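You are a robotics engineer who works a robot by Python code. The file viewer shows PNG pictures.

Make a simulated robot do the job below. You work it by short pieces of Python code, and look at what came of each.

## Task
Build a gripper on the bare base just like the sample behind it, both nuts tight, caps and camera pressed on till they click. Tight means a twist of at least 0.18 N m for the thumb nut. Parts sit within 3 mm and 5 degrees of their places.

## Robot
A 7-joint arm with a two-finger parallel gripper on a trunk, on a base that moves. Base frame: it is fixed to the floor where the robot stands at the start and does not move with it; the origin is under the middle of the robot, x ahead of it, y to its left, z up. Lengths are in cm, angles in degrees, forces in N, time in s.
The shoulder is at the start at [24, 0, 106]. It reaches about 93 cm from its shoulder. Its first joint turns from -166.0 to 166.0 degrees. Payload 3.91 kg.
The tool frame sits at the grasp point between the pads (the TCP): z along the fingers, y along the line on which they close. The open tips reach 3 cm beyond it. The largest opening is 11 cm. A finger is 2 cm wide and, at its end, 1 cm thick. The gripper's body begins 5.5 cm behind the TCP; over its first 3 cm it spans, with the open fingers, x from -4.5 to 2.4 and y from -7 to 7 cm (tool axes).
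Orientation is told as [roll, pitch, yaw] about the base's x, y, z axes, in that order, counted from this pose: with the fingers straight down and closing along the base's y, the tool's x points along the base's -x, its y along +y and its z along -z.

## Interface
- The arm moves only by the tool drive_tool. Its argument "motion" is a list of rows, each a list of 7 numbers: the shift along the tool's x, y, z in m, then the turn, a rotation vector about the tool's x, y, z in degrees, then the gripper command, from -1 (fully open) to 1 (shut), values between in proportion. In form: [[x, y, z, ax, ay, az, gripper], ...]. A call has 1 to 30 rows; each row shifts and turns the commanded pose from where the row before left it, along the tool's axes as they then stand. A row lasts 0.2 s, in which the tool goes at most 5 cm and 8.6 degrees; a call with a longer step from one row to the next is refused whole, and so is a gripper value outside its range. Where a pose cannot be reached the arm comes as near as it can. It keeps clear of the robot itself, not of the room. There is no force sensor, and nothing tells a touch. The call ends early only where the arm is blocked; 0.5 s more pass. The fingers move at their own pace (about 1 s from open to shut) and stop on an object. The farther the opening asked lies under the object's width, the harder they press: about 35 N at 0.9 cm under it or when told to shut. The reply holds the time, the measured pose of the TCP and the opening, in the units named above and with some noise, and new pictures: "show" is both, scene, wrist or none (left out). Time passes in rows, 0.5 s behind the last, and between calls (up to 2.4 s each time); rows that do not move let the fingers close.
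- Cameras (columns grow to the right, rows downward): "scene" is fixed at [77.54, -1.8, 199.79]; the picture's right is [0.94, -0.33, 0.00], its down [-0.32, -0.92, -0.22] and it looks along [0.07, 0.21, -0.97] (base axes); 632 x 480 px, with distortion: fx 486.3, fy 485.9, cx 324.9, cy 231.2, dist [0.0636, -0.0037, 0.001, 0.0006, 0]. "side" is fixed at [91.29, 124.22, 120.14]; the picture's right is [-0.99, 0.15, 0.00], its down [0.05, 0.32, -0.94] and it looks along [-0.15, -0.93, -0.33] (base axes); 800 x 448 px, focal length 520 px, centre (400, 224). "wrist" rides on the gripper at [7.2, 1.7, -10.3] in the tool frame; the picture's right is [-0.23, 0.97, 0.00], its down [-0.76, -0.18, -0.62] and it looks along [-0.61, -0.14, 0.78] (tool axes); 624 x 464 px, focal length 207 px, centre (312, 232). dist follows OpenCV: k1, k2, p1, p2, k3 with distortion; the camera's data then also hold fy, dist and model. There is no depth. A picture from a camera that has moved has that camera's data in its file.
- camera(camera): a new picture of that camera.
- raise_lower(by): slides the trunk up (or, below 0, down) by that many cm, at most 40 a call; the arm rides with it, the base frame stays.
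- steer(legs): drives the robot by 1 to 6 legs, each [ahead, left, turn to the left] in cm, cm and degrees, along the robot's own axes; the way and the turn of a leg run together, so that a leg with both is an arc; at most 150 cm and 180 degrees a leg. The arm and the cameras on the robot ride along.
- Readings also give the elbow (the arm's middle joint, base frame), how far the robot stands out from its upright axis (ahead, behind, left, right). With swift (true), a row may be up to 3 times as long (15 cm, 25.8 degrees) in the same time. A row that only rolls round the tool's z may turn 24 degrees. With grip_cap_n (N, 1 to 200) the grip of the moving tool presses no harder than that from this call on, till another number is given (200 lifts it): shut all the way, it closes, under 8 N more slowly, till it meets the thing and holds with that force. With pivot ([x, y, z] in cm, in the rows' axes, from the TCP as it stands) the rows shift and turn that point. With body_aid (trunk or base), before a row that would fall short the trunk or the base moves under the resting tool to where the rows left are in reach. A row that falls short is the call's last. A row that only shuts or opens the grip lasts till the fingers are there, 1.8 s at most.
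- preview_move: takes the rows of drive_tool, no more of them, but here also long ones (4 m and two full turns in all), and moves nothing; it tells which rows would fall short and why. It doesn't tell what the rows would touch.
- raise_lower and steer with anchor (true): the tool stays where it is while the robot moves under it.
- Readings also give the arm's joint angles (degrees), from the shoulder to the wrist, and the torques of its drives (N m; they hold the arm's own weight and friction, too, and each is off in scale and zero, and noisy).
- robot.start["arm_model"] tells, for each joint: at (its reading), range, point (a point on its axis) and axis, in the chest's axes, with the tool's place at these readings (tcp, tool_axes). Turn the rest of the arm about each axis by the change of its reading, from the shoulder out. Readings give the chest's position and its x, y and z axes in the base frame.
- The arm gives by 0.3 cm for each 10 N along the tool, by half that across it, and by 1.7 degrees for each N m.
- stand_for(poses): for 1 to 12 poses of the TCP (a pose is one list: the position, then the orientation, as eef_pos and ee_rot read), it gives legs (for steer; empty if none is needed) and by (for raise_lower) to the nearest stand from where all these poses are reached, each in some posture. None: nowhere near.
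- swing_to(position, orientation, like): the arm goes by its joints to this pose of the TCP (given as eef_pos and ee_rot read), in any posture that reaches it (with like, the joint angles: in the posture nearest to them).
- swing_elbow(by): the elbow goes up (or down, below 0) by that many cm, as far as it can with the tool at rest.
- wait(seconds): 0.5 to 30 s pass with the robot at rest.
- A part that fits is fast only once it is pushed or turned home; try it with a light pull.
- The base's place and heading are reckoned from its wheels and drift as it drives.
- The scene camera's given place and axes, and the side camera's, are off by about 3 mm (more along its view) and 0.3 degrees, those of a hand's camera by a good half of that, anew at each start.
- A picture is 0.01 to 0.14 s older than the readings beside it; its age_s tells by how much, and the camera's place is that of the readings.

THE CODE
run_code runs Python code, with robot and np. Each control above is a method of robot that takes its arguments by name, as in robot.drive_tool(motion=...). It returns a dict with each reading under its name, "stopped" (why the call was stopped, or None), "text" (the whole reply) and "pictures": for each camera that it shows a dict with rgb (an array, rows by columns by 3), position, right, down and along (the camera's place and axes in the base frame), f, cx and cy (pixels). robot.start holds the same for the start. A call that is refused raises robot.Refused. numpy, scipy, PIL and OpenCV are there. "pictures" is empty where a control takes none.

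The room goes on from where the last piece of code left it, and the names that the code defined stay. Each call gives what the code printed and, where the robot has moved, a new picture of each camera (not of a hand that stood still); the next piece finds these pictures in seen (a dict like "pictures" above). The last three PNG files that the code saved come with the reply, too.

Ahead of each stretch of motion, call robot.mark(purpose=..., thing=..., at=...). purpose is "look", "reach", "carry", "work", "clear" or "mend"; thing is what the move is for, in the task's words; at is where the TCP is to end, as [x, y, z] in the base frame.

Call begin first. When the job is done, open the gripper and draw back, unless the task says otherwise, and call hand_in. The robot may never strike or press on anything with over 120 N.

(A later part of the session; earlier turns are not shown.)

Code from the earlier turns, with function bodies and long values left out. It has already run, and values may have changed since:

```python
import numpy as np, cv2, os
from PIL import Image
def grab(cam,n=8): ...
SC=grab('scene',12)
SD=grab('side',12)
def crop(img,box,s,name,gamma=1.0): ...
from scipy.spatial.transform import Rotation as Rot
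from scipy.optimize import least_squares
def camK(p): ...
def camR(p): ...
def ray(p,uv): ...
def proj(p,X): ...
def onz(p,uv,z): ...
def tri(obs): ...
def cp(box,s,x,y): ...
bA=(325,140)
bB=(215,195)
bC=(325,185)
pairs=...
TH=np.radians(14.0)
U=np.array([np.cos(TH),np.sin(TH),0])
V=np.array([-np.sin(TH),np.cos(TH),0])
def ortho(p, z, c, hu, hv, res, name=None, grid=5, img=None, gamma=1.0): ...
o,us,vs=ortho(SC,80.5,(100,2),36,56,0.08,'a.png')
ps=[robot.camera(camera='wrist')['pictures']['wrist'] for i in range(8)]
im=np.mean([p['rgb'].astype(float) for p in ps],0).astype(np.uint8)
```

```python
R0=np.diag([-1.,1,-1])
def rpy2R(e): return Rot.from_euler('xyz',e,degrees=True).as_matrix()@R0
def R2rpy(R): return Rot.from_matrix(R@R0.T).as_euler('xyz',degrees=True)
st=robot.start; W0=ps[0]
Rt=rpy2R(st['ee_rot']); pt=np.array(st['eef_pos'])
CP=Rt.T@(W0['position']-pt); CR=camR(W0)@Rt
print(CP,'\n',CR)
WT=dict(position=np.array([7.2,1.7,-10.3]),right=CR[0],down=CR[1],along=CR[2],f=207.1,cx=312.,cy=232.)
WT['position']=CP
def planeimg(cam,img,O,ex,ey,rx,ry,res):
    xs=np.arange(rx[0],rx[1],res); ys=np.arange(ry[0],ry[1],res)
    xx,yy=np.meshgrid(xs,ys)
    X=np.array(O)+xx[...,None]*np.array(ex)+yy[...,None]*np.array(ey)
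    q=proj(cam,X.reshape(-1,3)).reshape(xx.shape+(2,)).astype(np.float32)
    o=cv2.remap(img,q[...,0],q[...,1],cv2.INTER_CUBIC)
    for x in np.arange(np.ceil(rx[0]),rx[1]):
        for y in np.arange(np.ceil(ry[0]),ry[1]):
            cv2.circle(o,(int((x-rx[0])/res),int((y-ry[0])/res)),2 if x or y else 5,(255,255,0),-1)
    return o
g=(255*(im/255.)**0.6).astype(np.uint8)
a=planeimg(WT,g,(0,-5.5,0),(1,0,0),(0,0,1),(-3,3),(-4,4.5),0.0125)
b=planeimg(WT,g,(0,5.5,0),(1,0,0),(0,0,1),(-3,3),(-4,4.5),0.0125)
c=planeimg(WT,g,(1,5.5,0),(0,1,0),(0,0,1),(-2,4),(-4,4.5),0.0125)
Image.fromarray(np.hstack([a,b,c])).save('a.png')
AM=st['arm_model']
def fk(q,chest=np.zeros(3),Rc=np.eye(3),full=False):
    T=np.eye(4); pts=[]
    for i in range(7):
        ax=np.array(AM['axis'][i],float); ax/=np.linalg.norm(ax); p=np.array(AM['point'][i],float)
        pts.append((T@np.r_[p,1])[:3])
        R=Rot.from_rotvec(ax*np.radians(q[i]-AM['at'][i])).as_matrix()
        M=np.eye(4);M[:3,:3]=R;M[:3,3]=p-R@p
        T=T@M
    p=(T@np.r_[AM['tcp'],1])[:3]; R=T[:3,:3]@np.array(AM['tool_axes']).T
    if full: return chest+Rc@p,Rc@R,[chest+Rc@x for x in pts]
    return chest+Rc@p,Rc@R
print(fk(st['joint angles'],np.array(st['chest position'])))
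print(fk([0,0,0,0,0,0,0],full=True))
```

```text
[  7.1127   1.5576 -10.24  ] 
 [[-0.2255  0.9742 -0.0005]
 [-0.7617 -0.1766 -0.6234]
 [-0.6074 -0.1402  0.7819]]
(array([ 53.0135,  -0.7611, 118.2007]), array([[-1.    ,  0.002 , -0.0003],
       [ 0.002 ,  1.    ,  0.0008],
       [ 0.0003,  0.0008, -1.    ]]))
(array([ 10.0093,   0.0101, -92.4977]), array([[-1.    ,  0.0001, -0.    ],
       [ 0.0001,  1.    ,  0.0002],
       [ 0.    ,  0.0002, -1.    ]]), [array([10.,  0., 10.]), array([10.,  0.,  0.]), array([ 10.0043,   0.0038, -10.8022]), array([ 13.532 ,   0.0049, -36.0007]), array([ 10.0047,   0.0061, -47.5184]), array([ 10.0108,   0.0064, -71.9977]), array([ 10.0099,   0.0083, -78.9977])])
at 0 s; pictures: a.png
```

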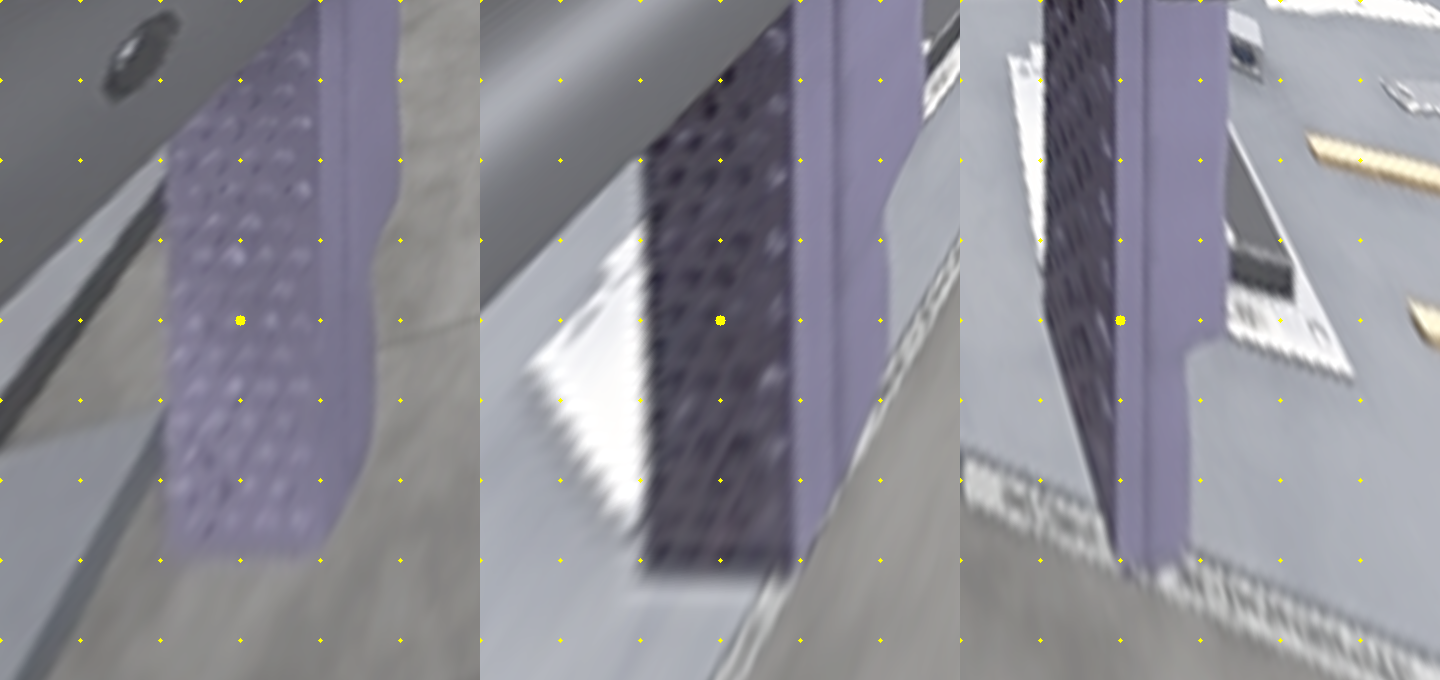

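```python
np.set_printoptions(precision=2,suppress=True,linewidth=160)
TB=np.array([U,V,[0,0,1]])   # table = TB @ base
def toT(X): return np.array(X)@TB.T
def toB(X): return np.array(X)@TB
print('feet',onz(SC,[(148,353),(172,447),(93,470)],3))
def T3(a,b): 
    X,e=tri([(SC,a),(SD,b)]); return toT(X),e
print('sign top L',T3((404.5,128.5),(191,207)))
print('sign top R',T3((438.5,176.5),(190.3,189)))
print('G4 root hole',T3((188,120.3),(524.3,330.6)))
print('G4 mid hole',T3((207.3,110.6),(488.7,337.3)))
print('G1 root hole',T3((357.6,46.3),(137.7,400.2)))
print('G1 mid hole',T3((364.3,64),(153,371.2)))
print('P6 root hole',T3((296,104),(322.5,338.2)))
print('P6 tip hole',T3((316.8,143.6),(311.5,298.5)))
print('rail end',T3((227.5,95.5),(450,360.5)))
print('wrist view table legs',toT(onz(W0,[(287.5,156),(446,75),(466,62)],0)))
crop(SD['rgb'],(0,0,260,448),3,'a.png')
crop(SD['rgb'],(440,295,560,375),10,'b.png')
crop(SC['rgb'],(300,0,632,330),3.5,'c.png')
```

```text
feet [[ 11.57  17.67   3.  ]
 [ 11.83 -17.97   3.  ]
 [-16.72 -15.52   3.  ]]
sign top L (array([117.8 ,  10.05,  94.53]), [array([ 3. , -1.9]), array([5.1, 1.2])])
sign top R (array([117.54,  -3.74,  94.1 ]), [array([ 2.9, -1.7]), array([4., 1.])])
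G4 root hole (array([76.67, 46.04, 81.91]), [array([2.9, 0.2]), array([ 5. , -0.9])])
G4 mid hole (array([82.3 , 45.7 , 81.94]), [array([ 2.9, -0. ]), array([ 5.4, -0.7])])
G1 root hole (array([126.34,  40.68,  81.01]), [array([ 2.4, -1.7]), array([7.3, 0.8])])
G1 mid hole (array([124.86,  35.25,  81.05]), [array([ 2.4, -1.6]), array([6.5, 0.8])])
P6 root hole (array([103.11,  35.41,  80.82]), [array([ 2.7, -0.9]), array([5.3, 0.1])])
P6 tip hole (array([101.63,  22.97,  80.83]), [array([ 2.7, -1. ]), array([4.7, 0.2])])
rail end (array([89.08, 47.2 , 80.88]), [array([ 2.8, -0.2]), array([ 5.7, -0.6])])
wrist view table legs [[ 75.94 -43.1    0.  ]
 [ 77.76  47.24   0.  ]
 [ 76.8   56.25   0.  ]]
at 0 s; pictures: a.png, b.png, c.png
```

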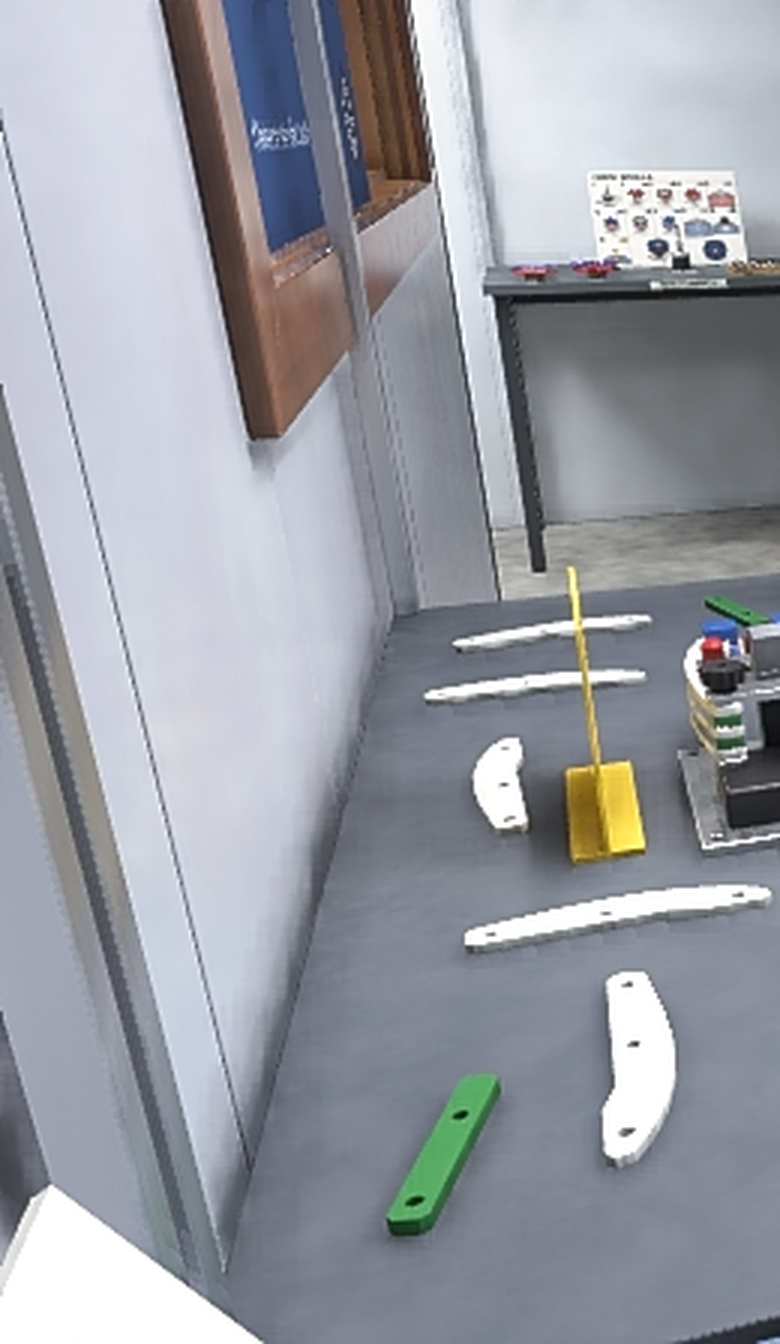

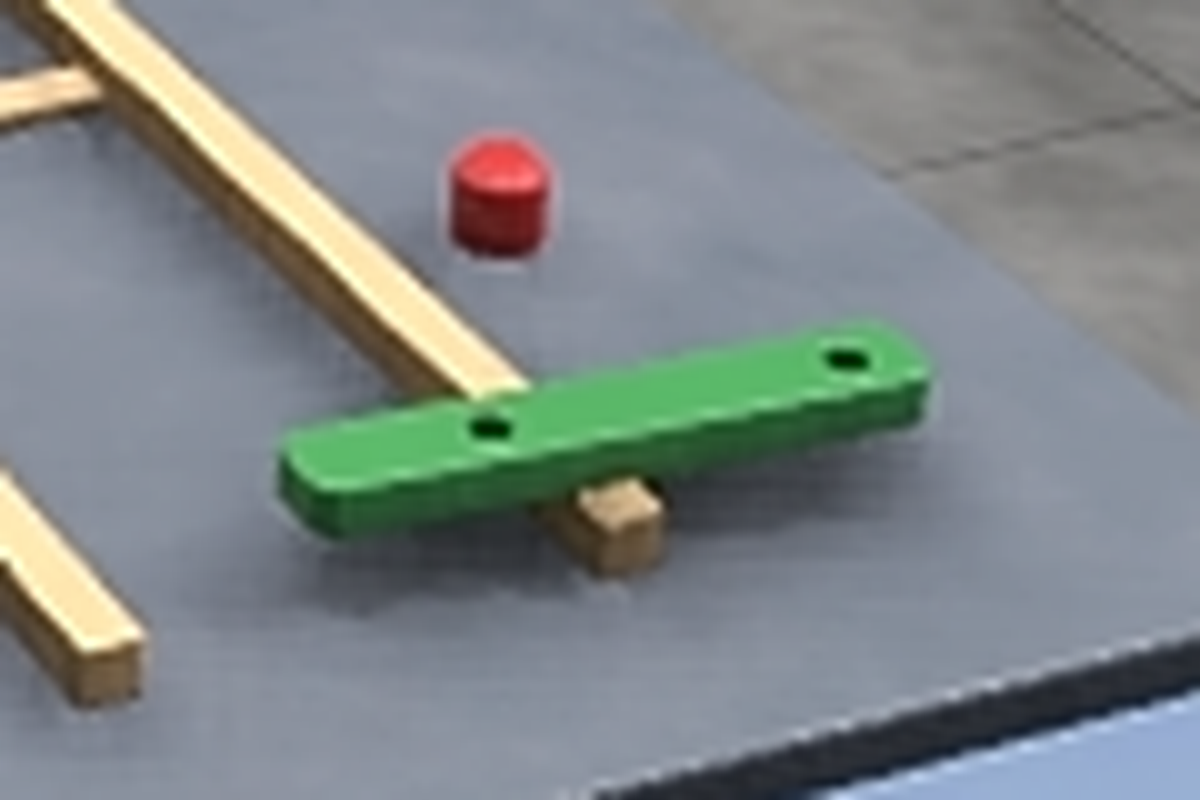

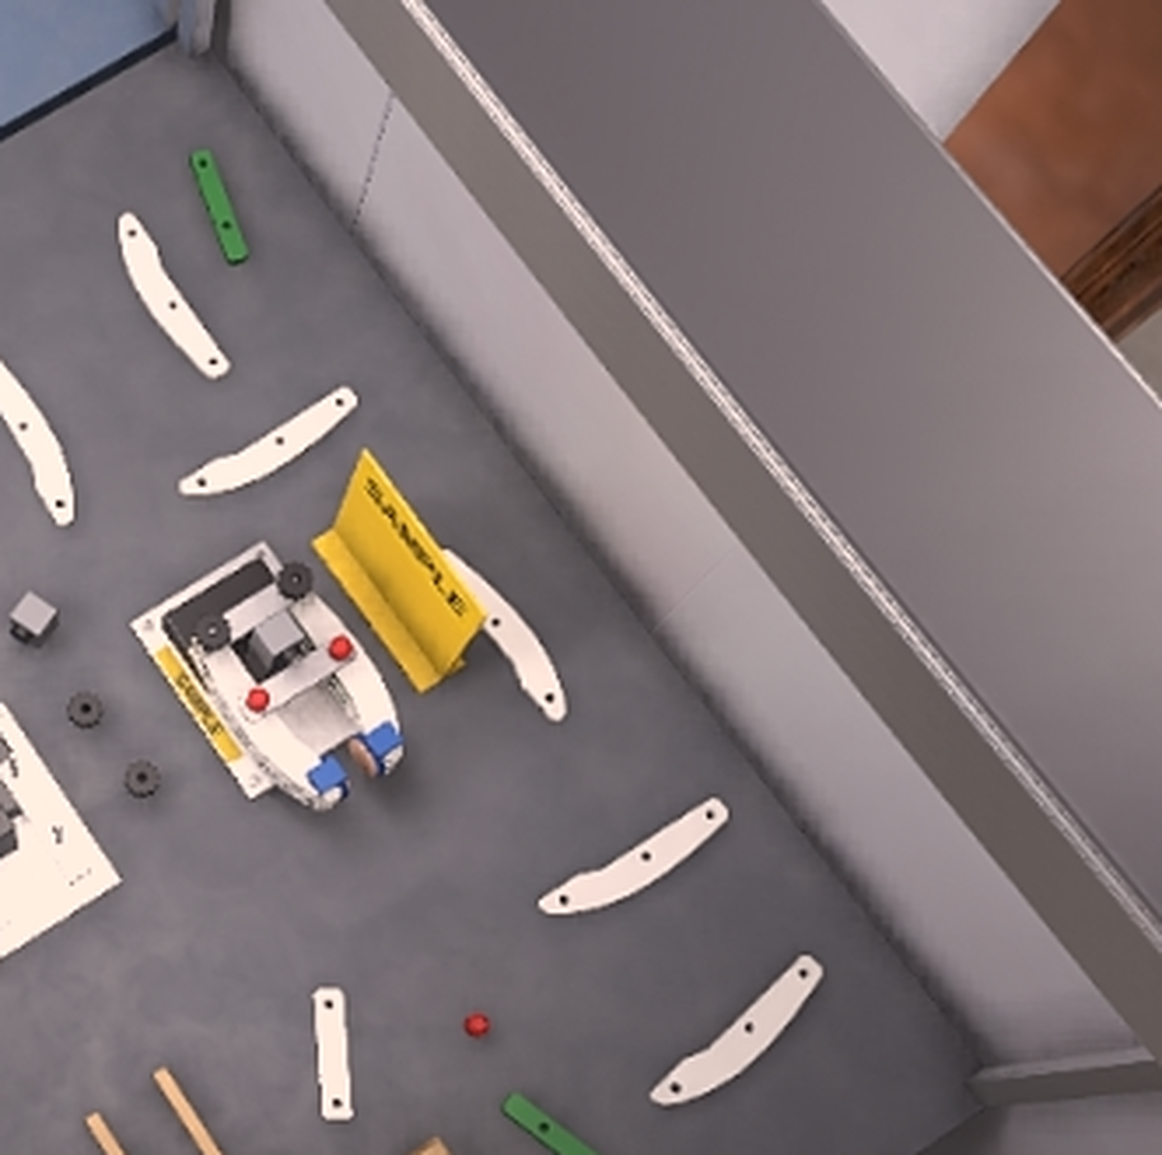

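```python
def wallimg(cam,u,res=0.2):
    vs=np.arange(70,-70,-res); zs=np.arange(170,75,-res)
    vv,zz=np.meshgrid(vs,zs)
    X=u*U+vv[...,None]*V+zz[...,None]*np.array([0,0,1.])
    q=proj(cam,X.reshape(-1,3)).reshape(vv.shape+(2,)).astype(np.float32)
    o=cv2.remap(cam['rgb'],q[...,0],q[...,1],cv2.INTER_CUBIC)
    for z in range(80,170,10):
        y=int((170-z)/res); cv2.putText(o,str(z),(0,y+4),0,0.4,(255,0,0),1)
        for v in range(-60,70,10): cv2.circle(o,(int((70-v)/res),y),1,(255,0,0),-1)
    for v in range(-60,70,10): cv2.putText(o,str(v),(int((70-v)/res)-8,12),0,0.4,(255,0,0),1)
    return o
Image.fromarray(np.hstack([wallimg(SC,132),wallimg(SD,132)])).save('a.png')
print(toT(onz(SD,[(83,392),(128,212),(75,424)],80.1)))
print(toT(onz(SC,[(401,66),(486,180),(577,305)],80.1)))
```

```text
[[133.53  34.56  80.1 ]
 [133.26 -43.01  80.1 ]
 [133.56  40.66  80.1 ]]
[[132.38  29.66  80.1 ]
 [131.85  -8.92  80.1 ]
 [130.44 -45.84  80.1 ]]
at 0 s; pictures: a.png
```

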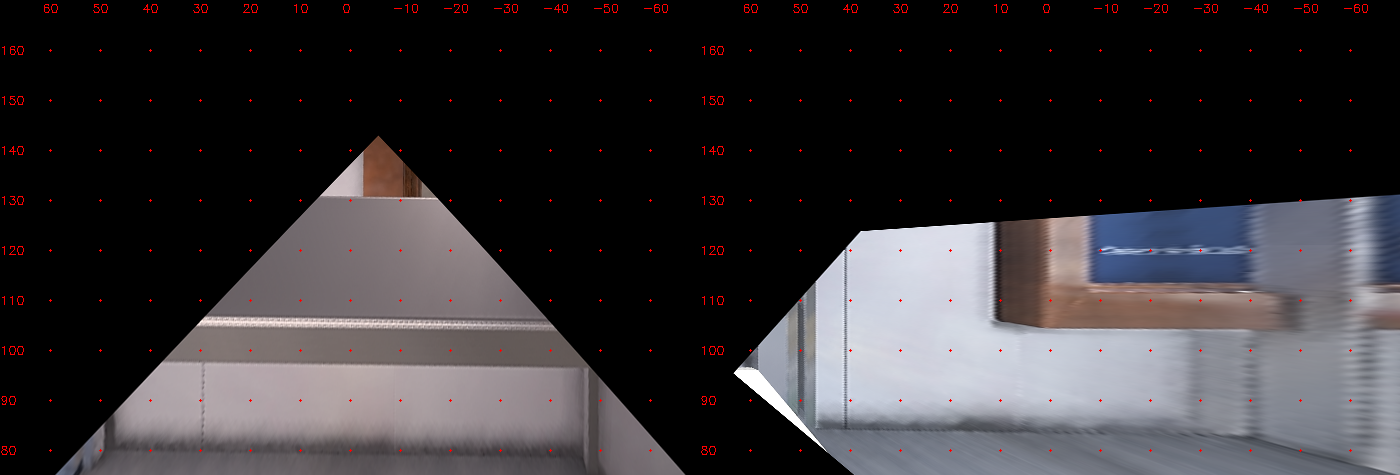

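```python
LIM=np.array(AM['range'])
def toolR(xdir,lean=0.0):
    """tool frame in TABLE axes: camera side (+x) toward azimuth xdir (deg, 0=+u, 90=+v); lean>0: fingers point toward +x side (camera on top)"""
    a=np.radians(xdir); x=np.array([np.cos(a),np.sin(a),0]); z=np.array([0,0,-1.]); y=np.cross(z,x)
    return np.c_[x,y,z]@Rot.from_euler('y',lean,degrees=True).as_matrix()
def ik(p,R,chest,Rc,q0):
    def f(q):
        pp,RR=fk(q,chest,Rc)
        return np.r_[pp-p,20*Rot.from_matrix(RR@R.T).as_rotvec(),0.002*(q-q0)]
    s=least_squares(f,np.clip(q0,LIM[:,0]+1,LIM[:,1]-1),bounds=(LIM[:,0],LIM[:,1]))
    return s.x,np.linalg.norm(s.fun[:6])
def check(sh,hd,poses):
    Rc=Rot.from_euler('z',hd,degrees=True).as_matrix(); chest=np.array([sh[0],sh[1],106.])-Rc@np.array([10,0,0])
    for n,tip,xd,ln in poses:
        R=toolR(xd,ln); p=np.array(tip)-3*R[:,2]
        best=None
        for q7 in (-120,0,120):
            w=p-20.5*R[:,2]; az=np.degrees(np.arctan2(w[1]-sh[1],w[0]-sh[0]))-hd
            q,e=ik(p,R,chest,Rc,np.array([-az-35,100,70,80,70,90,q7]))
            if best is None or e<best[1]-0.02: best=(q,e)
        print('%-10s'%n,np.round(best[0]),round(best[1],2),fk(best[0],chest,Rc,True)[2][3])
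check((55.5,22),20,[('P6',(103,35.4,80),-90,0),('G4',(76.7,46,81),0,0),('P1',(117.5,26.4,80),90,0),('G1',(125.4,37,80),165,-18),('P2',(123.7,18.4,80),180,0),('farB hi',(86.5,7,91),-90,0),('farB lo',(86.5,7,83),-90,0),('G1 place',(86.5,3.3,86),180,-18),('look samp',(100,5,98),-90,0)])
print()
check((53.5,-20),20,[('P3',(122.5,-9.5,80),90,40),('P4',(113.5,-21.5,80),0,40),('P4u',(113.5,-21.5,80),180,-40),('P4roll',(110,-21.5,94),0,75),('P5',(112.5,-36,80),0,40),('nearB',(79.7,7,83),-90,0),('nearA',(79.7,-.5,83),90,0),('pad',(81,-5.5,88),-90,0),('pad2',(85,-5.5,88),90,0),('G2',(106,-38.7,80),105,0),('G3',(86,-43.3,80),95,0),('cap1',(77.5,38.5,80),0,0),('bar1',(95.5,31,80),-90,0)])
```

```text
P6         [-48.  92.  95. 105.  90.  85.  53.] 0.0 [ 72.19  54.08 106.7 ]
G4         [-97.  95.  95. 139.  90.  83. -21.] 0.0 [ 42.05  55.47 108.74]
P1         [ -20.   90.   94.   73.   89.   86. -122.] 0.0 [ 85.24  42.6  105.72]
G1         [ -18.  109.  132.   62.   48.   47. -172.] 0.01 [ 84.71  41.19 115.33]
P2         [ -2.  89.  92.  50.  89.  87. 152.] 0.0 [ 90.24  32.05 105.1 ]
farB hi    [-19.  88.  74. 132.  81. 104.  -4.] 0.0 [ 85.62  42.02 105.52]
farB lo    [-21.  93.  90. 134.  88.  88.  -3.] 0.0 [ 84.82  43.1  107.88]
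G1 place   [ -12.  124.   98.  142.  -88.  -65. -112.] 0.0 [ 82.98  34.8  125.74]
look samp  [-10.  95.  71. 104.  80. 107.  15.] 0.0 [ 88.04  37.22 110.23]

P3         [   4.   91.  112.   43.  109.   94. -117.] 0.0 [ 89.02 -13.16 105.5 ]
P4         [-32.  98. 108. 113. 131.  56. -80.] 0.0 [ 78.29   6.02 110.12]
P4u        [ -15.  124.  134.  113.  -48.  -33. -108.] 0.0 [ 80.44  -4.02 124.09]
P4roll     [ -36.  116.  110.  134.  164.   66. -116.] 1.87 [ 74.54   5.47 120.74]
P5         [-11. 100. 109. 109. 130.  65. -94.] 0.0 [ 85.71  -4.28 110.87]
nearB      [ -87.  119.  104.  129. -106.  -62. -104.] 0.0 [ 47.57  11.67 122.45]
nearA      [ -85.   95.   91.  138.   87.   86. -122.] 0.0 [ 47.37  15.52 109.07]
pad        [ -80.  124.   91.  139. -113.  -64. -124.] 0.0 [ 51.77  10.05 126.06]
pad2       [ -72.   97.   83.  133.   80.   90. -132.] 0.0 [ 55.76  15.77 110.86]
G2         [  -5.   91.   95.   90.   89.   85. -170.] 0.0 [ 87.53  -7.74 106.43]
G3         [ -6.  94.  96. 124.  90.  83. 167.] 0.0 [ 87.36  -7.43 107.9 ]
cap1       [-82.  89.  93.  69.  89.  87.  33.] 0.0 [ 49.31  15.92 105.47]
bar1       [-60.  89.  93.  59.  89.  87. 111.] 0.0 [ 63.18  14.85 105.28]
at 0 s; pictures: none, as the robot has not moved
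```

```python
def leg_to(cur,goal):
    # cur, goal = (x,y,heading) base frame
    th=np.radians(goal[2]-cur[2]); h=np.radians(cur[2])
    D=np.array([[np.cos(h),np.sin(h)],[-np.sin(h),np.cos(h)]])@(np.array(goal[:2])-np.array(cur[:2]))
    if abs(th)>1e-4:
        M=np.array([[np.sin(th),-(1-np.cos(th))],[1-np.cos(th),np.sin(th)]])/th
        D=np.linalg.solve(M,D)
    return [float(D[0]),float(D[1]),float(np.degrees(th))]
def stand(sh,hd):
    c=toB([sh[0]-24*np.cos(np.radians(hd)),sh[1]-24*np.sin(np.radians(hd)),0]); return (c[0],c[1],hd+14.0)
g=stand((55.3,22),20); leg=leg_to((0,0,0),g); print(g,leg)
h=np.radians(g[2]); at=[g[0]+53*np.cos(h),g[1]+53*np.sin(h),118]
robot.mark(purpose='reach',thing='finger plate',at=[float(a) for a in at])
r=robot.steer(legs=[leg]); print(r['text'])
LAST=r
```

```text
(np.float64(28.438170218548915), np.float64(21.304157121435622), 34.0) [33.91978898782081, 12.237515573267357, 34.0]
time: 2.6
eef_pos: [72.68, 50.18, 118.12]
ee_rot: [0.0, 0.0, 33.8]
finger_gap: 11.02
joint angles: [-66.0, 112.8, 46.1, 116.9, 46.3, 113.3, 110.5]
joint torques: [0.02, 11.74, -5.45, -5.06, 0.05, 0.01, -0.04]
elbow: [45.4, 67.06, 122.17]
trunk travel left (down, up): [-57.5, 10.7]
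robot x, y, heading: [28.24, 21.19, 33.6]
stands out: [57.7, 34.0, 35.0, 34.0]
chest position: [39.93, 29.16, 106.02]
chest axes: [[0.8314, 0.5557, -0.0001], [-0.5557, 0.8314, -0.0002], [0.0, 0.0002, 1.0]]
at 3 s; pictures: scene, wrist, side
```

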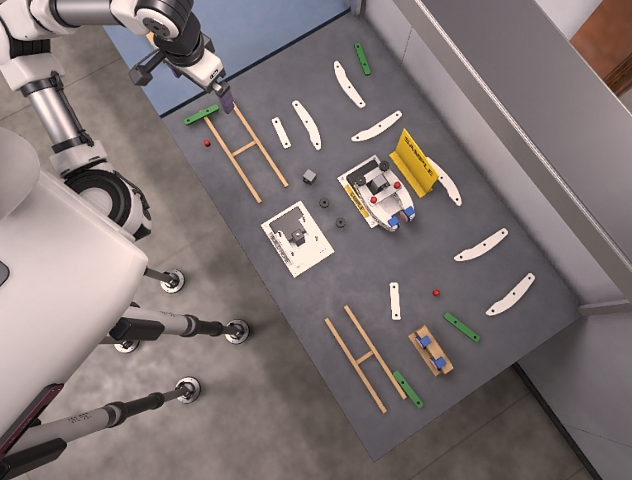

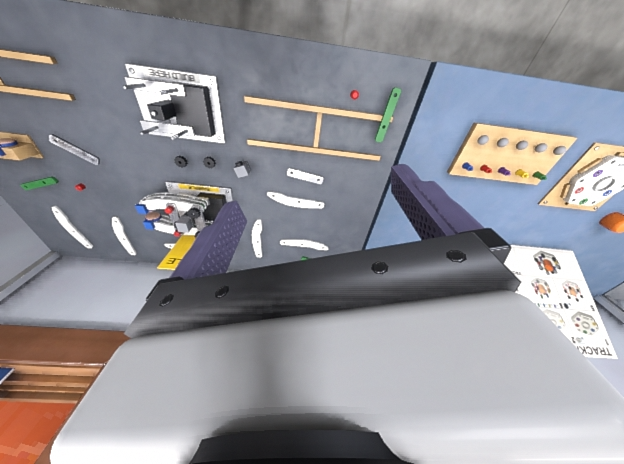

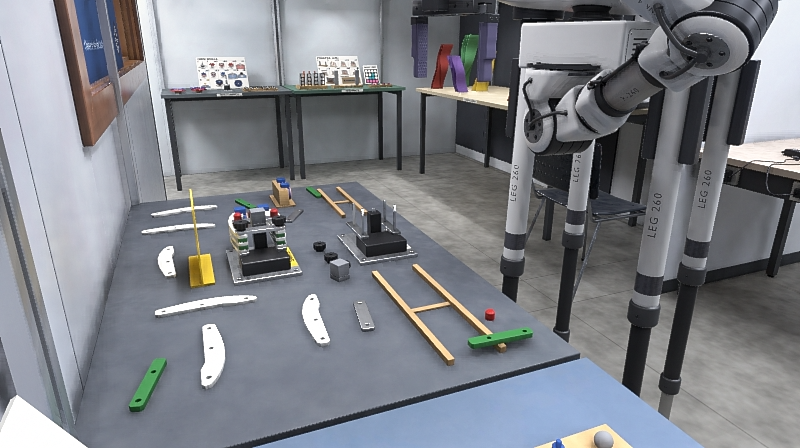

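```python
from scipy.spatial.transform import Slerp
import pickle
def poseT(r): return toT(r['eef_pos']),TB@rpy2R(r['ee_rot'])
def camT(p):
    q=dict(p); 
    for k in ('position','right','down','along'): q[k]=toT(p[k])
    return q
CMD={'p':None,'R':None,'g':-1.0}
CMD['p'],CMD['R']=poseT(LAST); CMD['R']=toolR(180+19.76)
VIEWS=[]; LOG=[]
def gcmd(gap): return float(np.clip(1-2*gap/11.0,-1,1))
def dense(wps,p0,R0_,rnd):
    P=[p0]+[np.array(w[0],float) for w in wps]; Rs=[R0_]+[w[1] for w in wps]
    pts=[];qs=[];seg=[]
    for i in range(len(wps)):
        rv=Rot.from_matrix(Rs[i].T@Rs[i+1]).as_rotvec()
        L=max(np.linalg.norm(P[i+1]-P[i]),np.degrees(np.linalg.norm(rv))*0.3,0.05); n=max(int(L/0.05),2)
        t=np.arange(n)/n
        pts.append(P[i]+t[:,None]*(P[i+1]-P[i])); qs.append((Rot.from_matrix(Rs[i])*Rot.from_rotvec(t[:,None]*rv)).as_quat()); seg.append(i+t)
    pts=np.vstack(pts+[P[-1][None]]); qs=np.vstack(qs+[Rot.from_matrix(Rs[-1]).as_quat()[None]]); seg=np.r_[np.concatenate(seg),len(wps)]
    for i in range(1,len(qs)):
        if qs[i]@qs[i-1]<0: qs[i]*=-1
    k=int(rnd/0.05)
    if k>0 and len(wps)>1:
        N=len(pts); a=np.c_[pts,qs]; cs=np.vstack([np.zeros(7),np.cumsum(a,0)]); idx=np.arange(N); h=np.minimum(k,np.minimum(idx,N-1-idx))
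        a=(cs[idx+h+1]-cs[idx-h])/(2*h+1)[:,None]; pts=a[:,:3]; qs=a[:,3:]
    return pts,Rot.from_quat(qs),seg
def plan(wps,v=4.5,w=8.0,rnd=2.0,ease=(1.5,2.0),start=None):
    """wps: list of (pos,R,grip or None). v cm/row, w deg/row"""
    p0,R0_,g0=start or (CMD['p'],CMD['R'],CMD['g'])
    pts,rs,seg=dense(wps,p0,R0_,rnd)
    dl=np.linalg.norm(np.diff(pts,axis=0),axis=1); da=np.degrees((rs[:-1].inv()*rs[1:]).magnitude())
    s=np.r_[0,np.cumsum(np.maximum(np.maximum(dl/v,da/w),1e-9))]; S=s[-1]
    n=max(1,int(np.ceil(S)))
    while True:
        t=np.arange(n)+0.5; sp=np.minimum(1,np.minimum(t/max(ease[0],1e-3),(n-t)/max(ease[1],1e-3)))
        if sp.sum()>=S or n>200: break
        n+=1
    ss=np.cumsum(sp)/sp.sum()*S
    gs=[g0]
    for w_ in wps: gs.append(gs[-1] if (len(w_)<3 or w_[2] is None) else w_[2])
    sl=Slerp(s,rs); out=[]
    for x in ss:
        x=min(x,S); p=np.array([np.interp(x,s,pts[:,j]) for j in range(3)]); sg=np.interp(x,s,seg)
        out.append((p,sl(x).as_matrix(),gs[min(int(np.ceil(sg-1e-6)),len(wps))]))
    return out
def torows(path,start=None):
    p,R=(start or (CMD['p'],CMD['R']))[:2]; rows=[]
    for p1,R1,g in path:
        rows.append([float(x) for x in np.r_[R.T@(p1-p)/100,np.degrees(Rot.from_matrix(R.T@R1).as_rotvec()),g]]); p,R=p1,R1
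    return rows
def keepview(r,tag):
    if 'wrist' in r.get('pictures',{}):
        p=camT(r['pictures']['wrist']); p['tag']=tag; p['cmd']=(CMD['p'].copy(),CMD['R'].copy()); p['meas']=poseT(r) if 'eef_pos' in r else None; p['gap']=r.get('finger_gap')
        VIEWS.append(p); return p
def run(path,tag='',cap=None,quiet=False):
    global LAST
    i=0
    while i<len(path):
        n=len(path)-i; m=n if n<=30 else int(np.ceil(n/np.ceil(n/30)))
        part=path[i:i+m]; kw={} if cap is None else dict(grip_cap_n=cap)
        r=robot.drive_tool(motion=torows(part),**kw); i+=m
        CMD['p'],CMD['R'],CMD['g']=part[-1][0].copy(),part[-1][1].copy(),part[-1][2]
        LAST=r; pm,Rm=poseT(r); er=np.degrees(Rot.from_matrix(Rm@CMD['R'].T).as_rotvec())
        LOG.append((tag,CMD['p'].copy(),CMD['R'].copy(),{k:v for k,v in r.items() if k!='pictures'}))
        if not quiet or r['stopped']: print(tag,'rows',m,'t',r['time'],'pos',pm,'err',pm-CMD['p'],er,'gap',r['finger_gap'],'\n   q',r['joint angles'],'tq',r['joint torques'],'elbow',toT(r['elbow']),'chestz',r['chest position'][2])
        if r['stopped'] or np.linalg.norm(pm-CMD['p'])>1.0:
            print('STOPPED',r['text']); raise RuntimeError('stopped')
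    return r
def snap(tag,n=3):
    ims=[]
    for i in range(n):
        p=robot.camera(camera='wrist')['pictures']['wrist']; ims.append(p['rgb'].astype(np.float32))
    p=dict(p); p['rgb']=np.clip(np.mean(ims,0)+0.5,0,255).astype(np.uint8)
    r=dict(LAST); r['pictures']={'wrist':p}
    v=keepview(r,tag); print('view',len(VIEWS)-1,tag); return v
def mark(purpose,thing,p): robot.mark(purpose=purpose,thing=thing,at=[round(float(a),1) for a in toB(p)])
def prev(path):
    out=[]
    rows=torows(path)
    if len(rows)>30:
        k=int(np.ceil(len(path)/30)); rows=torows(path[k-1::k]+([path[-1]] if len(path)%k else []))
    print(robot.preview_move(motion=rows[:30])['text'])
v=snap('stand1')
Rm=poseT(LAST)[1]; print(CMD['p'],Rm.T@(v['position']-CMD['p']))
path=plan([((86.5,8,99),toolR(-90),gcmd(6.0))])
print(len(path)); prev(path)
crop(v['rgb'],(100,40,420,280),4,'a.png')
```

```text
view 0 stand1
[ 82.66  31.11 118.12] [  7.34   1.56 -10.21]
11
every row is in reach
at 3 s; pictures: scene, wrist, side, a.png
```

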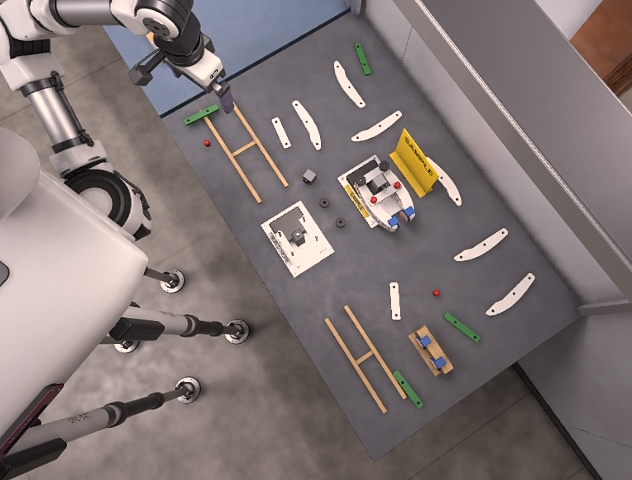

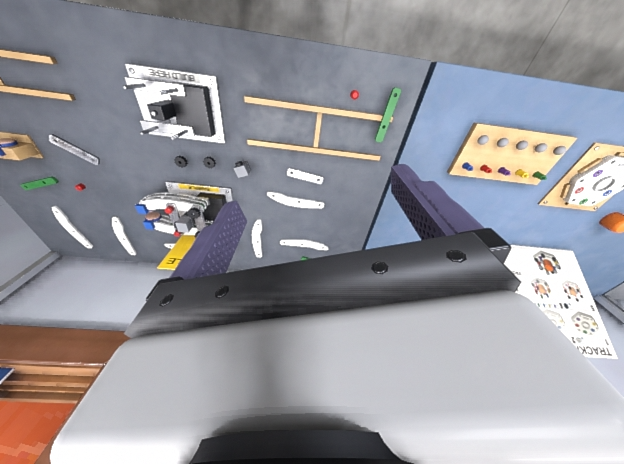

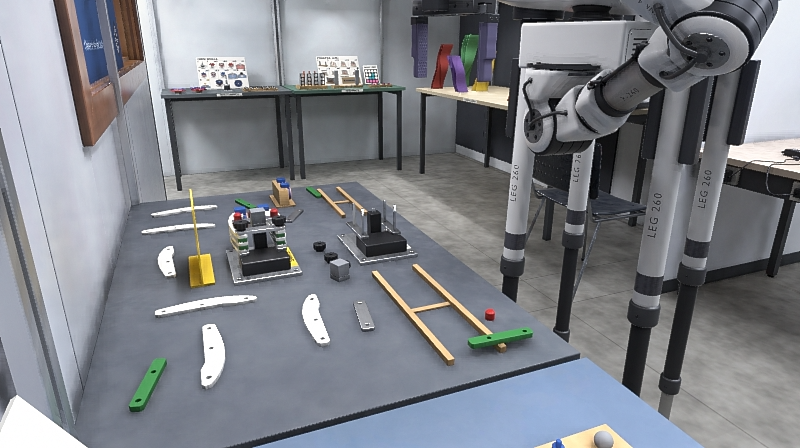

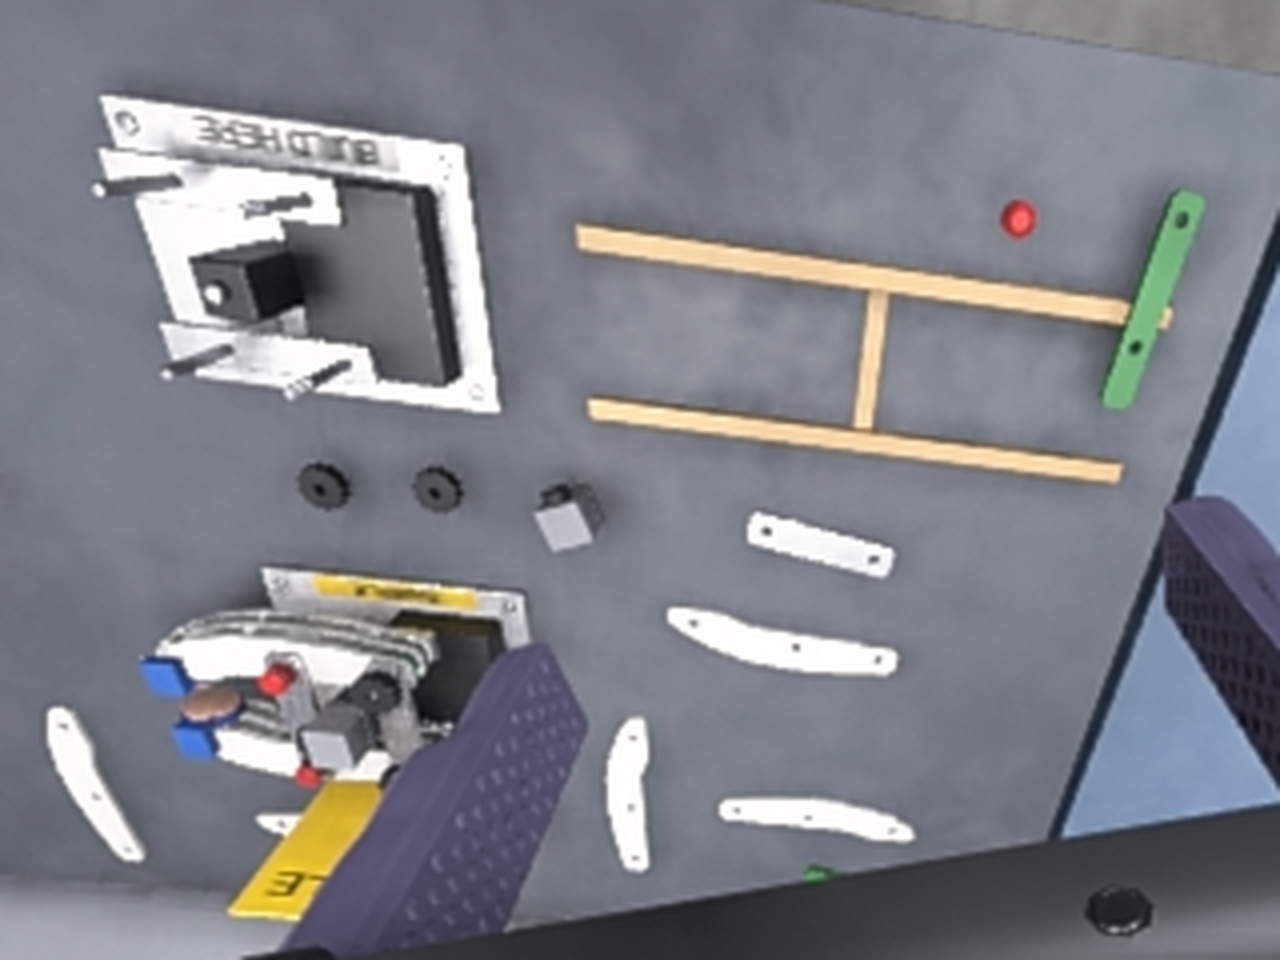

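```python
mark('look','pins of the bare base',(86.5,7,94.5))
run(plan([((85.5,14,101),toolR(-105),gcmd(5.0))]),'in1'); v1=snap('in1')
run(plan([((86.5,7,94.5),toolR(-90),None)]),'in2'); v2=snap('hoverfar')
for v in (v1,v2):
    pm,Rm=v['meas']; print(Rm.T@(v['position']-pm), v['cmd'][1].T@(v['position']-v['cmd'][0]), np.degrees(Rot.from_matrix(camR(v)@v['cmd'][1]@CR.T).as_rotvec()))
crop(v1['rgb'],(100,0,520,290),3,'a.png')
crop(v2['rgb'],(100,0,520,290),3,'b.png')
```

```text
in1 rows 9 t 4.9 pos [ 85.74  14.03 100.97] err [ 0.24  0.03 -0.03] [-0.12 -0.07  0.1 ] gap 4.97 
   q [-38.3, 109.3, 69.0, 133.1, 61.8, 91.2, 25.9] tq [-0.2, 11.91, -6.69, -3.93, 0.04, 0.06, -0.02] elbow [ 75.78  48.8  119.09] chestz 106.06
view 1 in1
in2 rows 4 t 6.2 pos [86.52  7.08 94.57] err [0.02 0.08 0.07] [0.1 0.  0. ] gap 4.97 
   q [-23.5, 107.9, 81.7, 131.7, 71.3, 84.2, 1.1] tq [-0.16, 11.82, -7.05, -3.68, 0.03, 0.09, -0.02] elbow [ 82.53  42.91 117.64] chestz 106.04
view 2 hoverfar
[  7.39   1.76 -10.29] [  7.28   1.54 -10.27] [-0.07 -0.02  0.07]
[  7.47   1.64 -10.18] [  7.41   1.62 -10.24] [-0.    0.14  0.1 ]
at 6 s; pictures: scene, wrist, side, a.png, b.png
```

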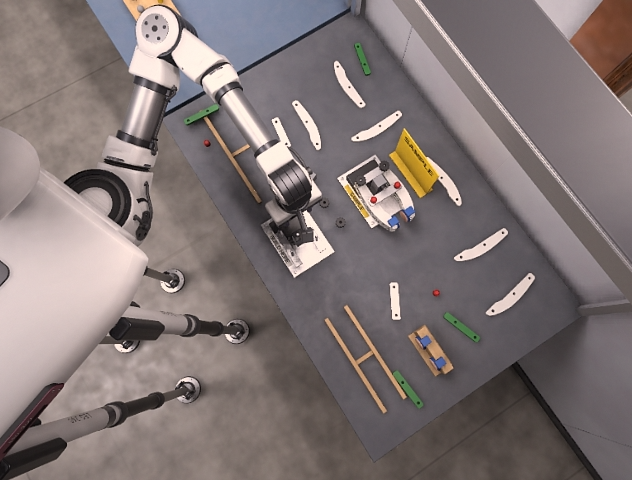

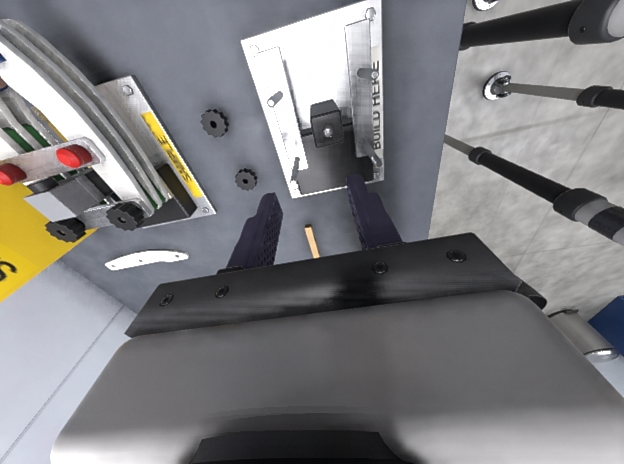

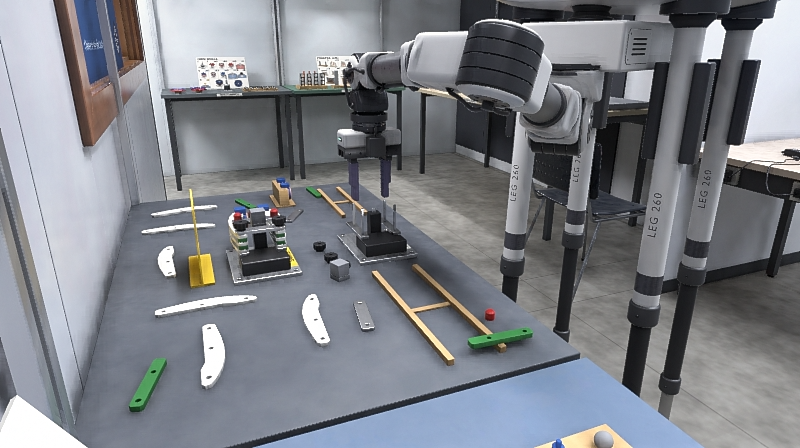

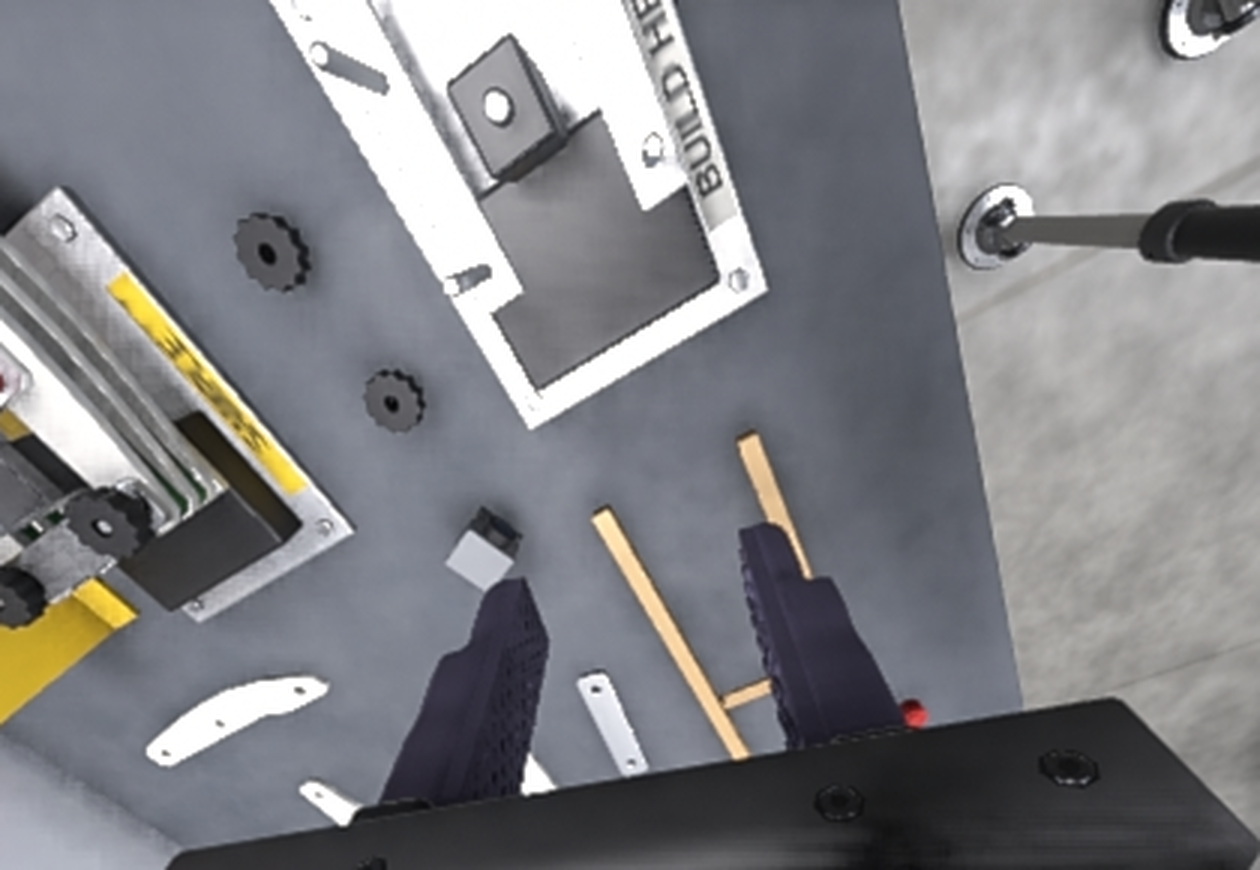

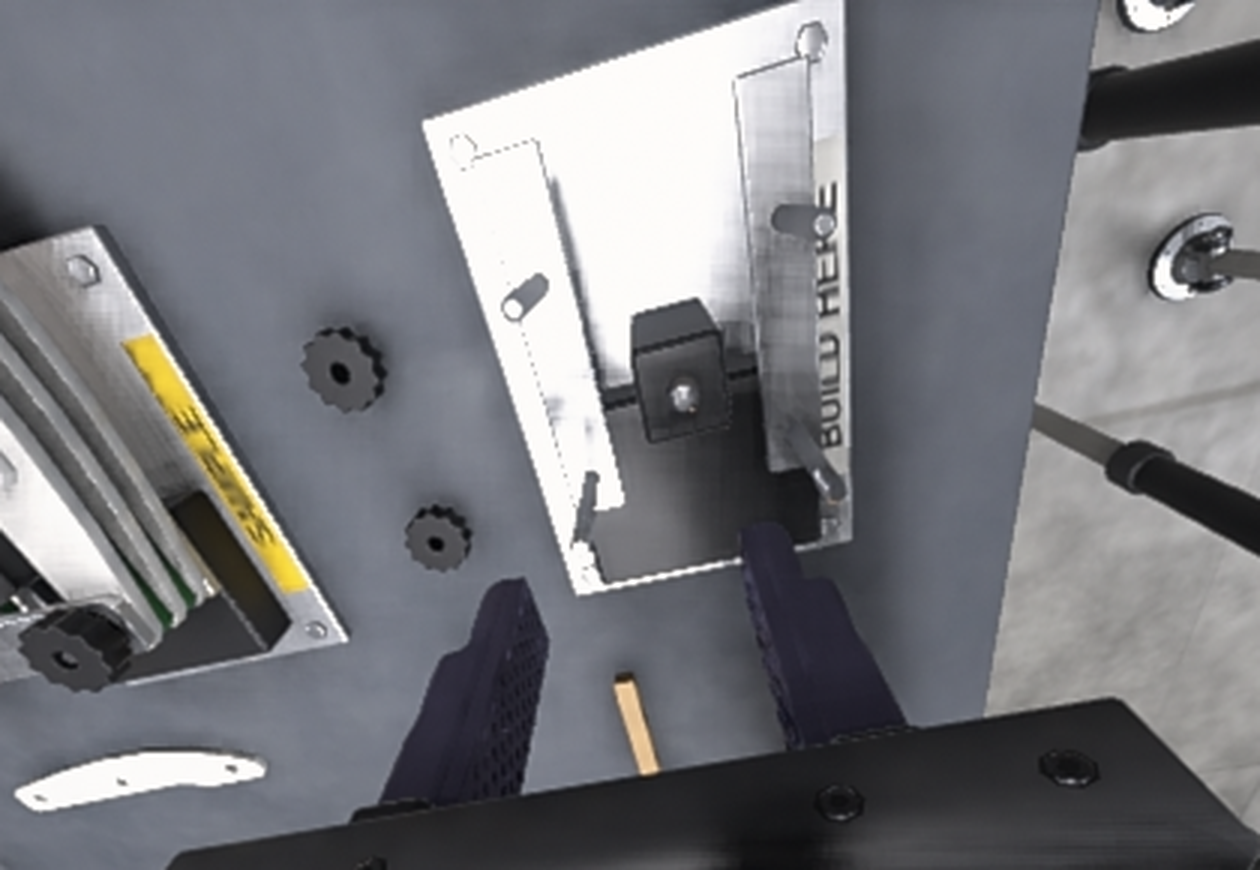

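```python
def zoom(img,c,h,s,gamma=1.0,marks=(),step=5,interp=cv2.INTER_CUBIC):
    # pixel-centre coordinates; ticks are labelled with pixel coordinates
    x0,y0=c[0]-h[0],c[1]-h[1]
    W,H=int(2*h[0]*s),int(2*h[1]*s)
    M=np.array([[1/s,0,x0],[0,1/s,y0]],float)
    a=img.astype(np.float32)
    if gamma!=1: a=255*(a/255.)**gamma
    o=np.clip(cv2.warpAffine(a,M,(W,H),flags=interp|cv2.WARP_INVERSE_MAP),0,255).astype(np.uint8)
    for x in range(int(np.ceil(x0/step))*step,int(x0+2*h[0])+1,step):
        X=int(round((x-x0)*s)); cv2.line(o,(X,0),(X,6),(255,0,255),1)
        if x%(2*step)==0: cv2.putText(o,str(x),(X-12,18),0,0.4,(255,0,255),1)
    for y in range(int(np.ceil(y0/step))*step,int(y0+2*h[1])+1,step):
        Y=int(round((y-y0)*s)); cv2.line(o,(0,Y),(6,Y),(255,0,255),1)
        if y%(2*step)==0: cv2.putText(o,str(y),(8,Y+4),0,0.4,(255,0,255),1)
    for m in marks:
        m=np.atleast_2d(m); q=np.round((m-[x0,y0])*s*8).astype(np.int32)
        if len(m)==1: cv2.drawMarker(o,(int(q[0,0]/8),int(q[0,1]/8)),(255,0,0),cv2.MARKER_CROSS,9,1)
        else: cv2.polylines(o,[q],False,(255,0,0),1,cv2.LINE_AA,3)
    return o
def save(a,n): Image.fromarray(a).save(n)
save(zoom(v2['rgb'],(315,105),(80,105),6,2.0),'a.png')
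save(zoom(v1['rgb'],(275,75),(95,75),7,2.0),'b.png')
save(zoom(VIEWS[0]['rgb'],(175,105),(60,45),10,2.0),'c.png')
```

```text
at 6 s; pictures: a.png, b.png, c.png
```

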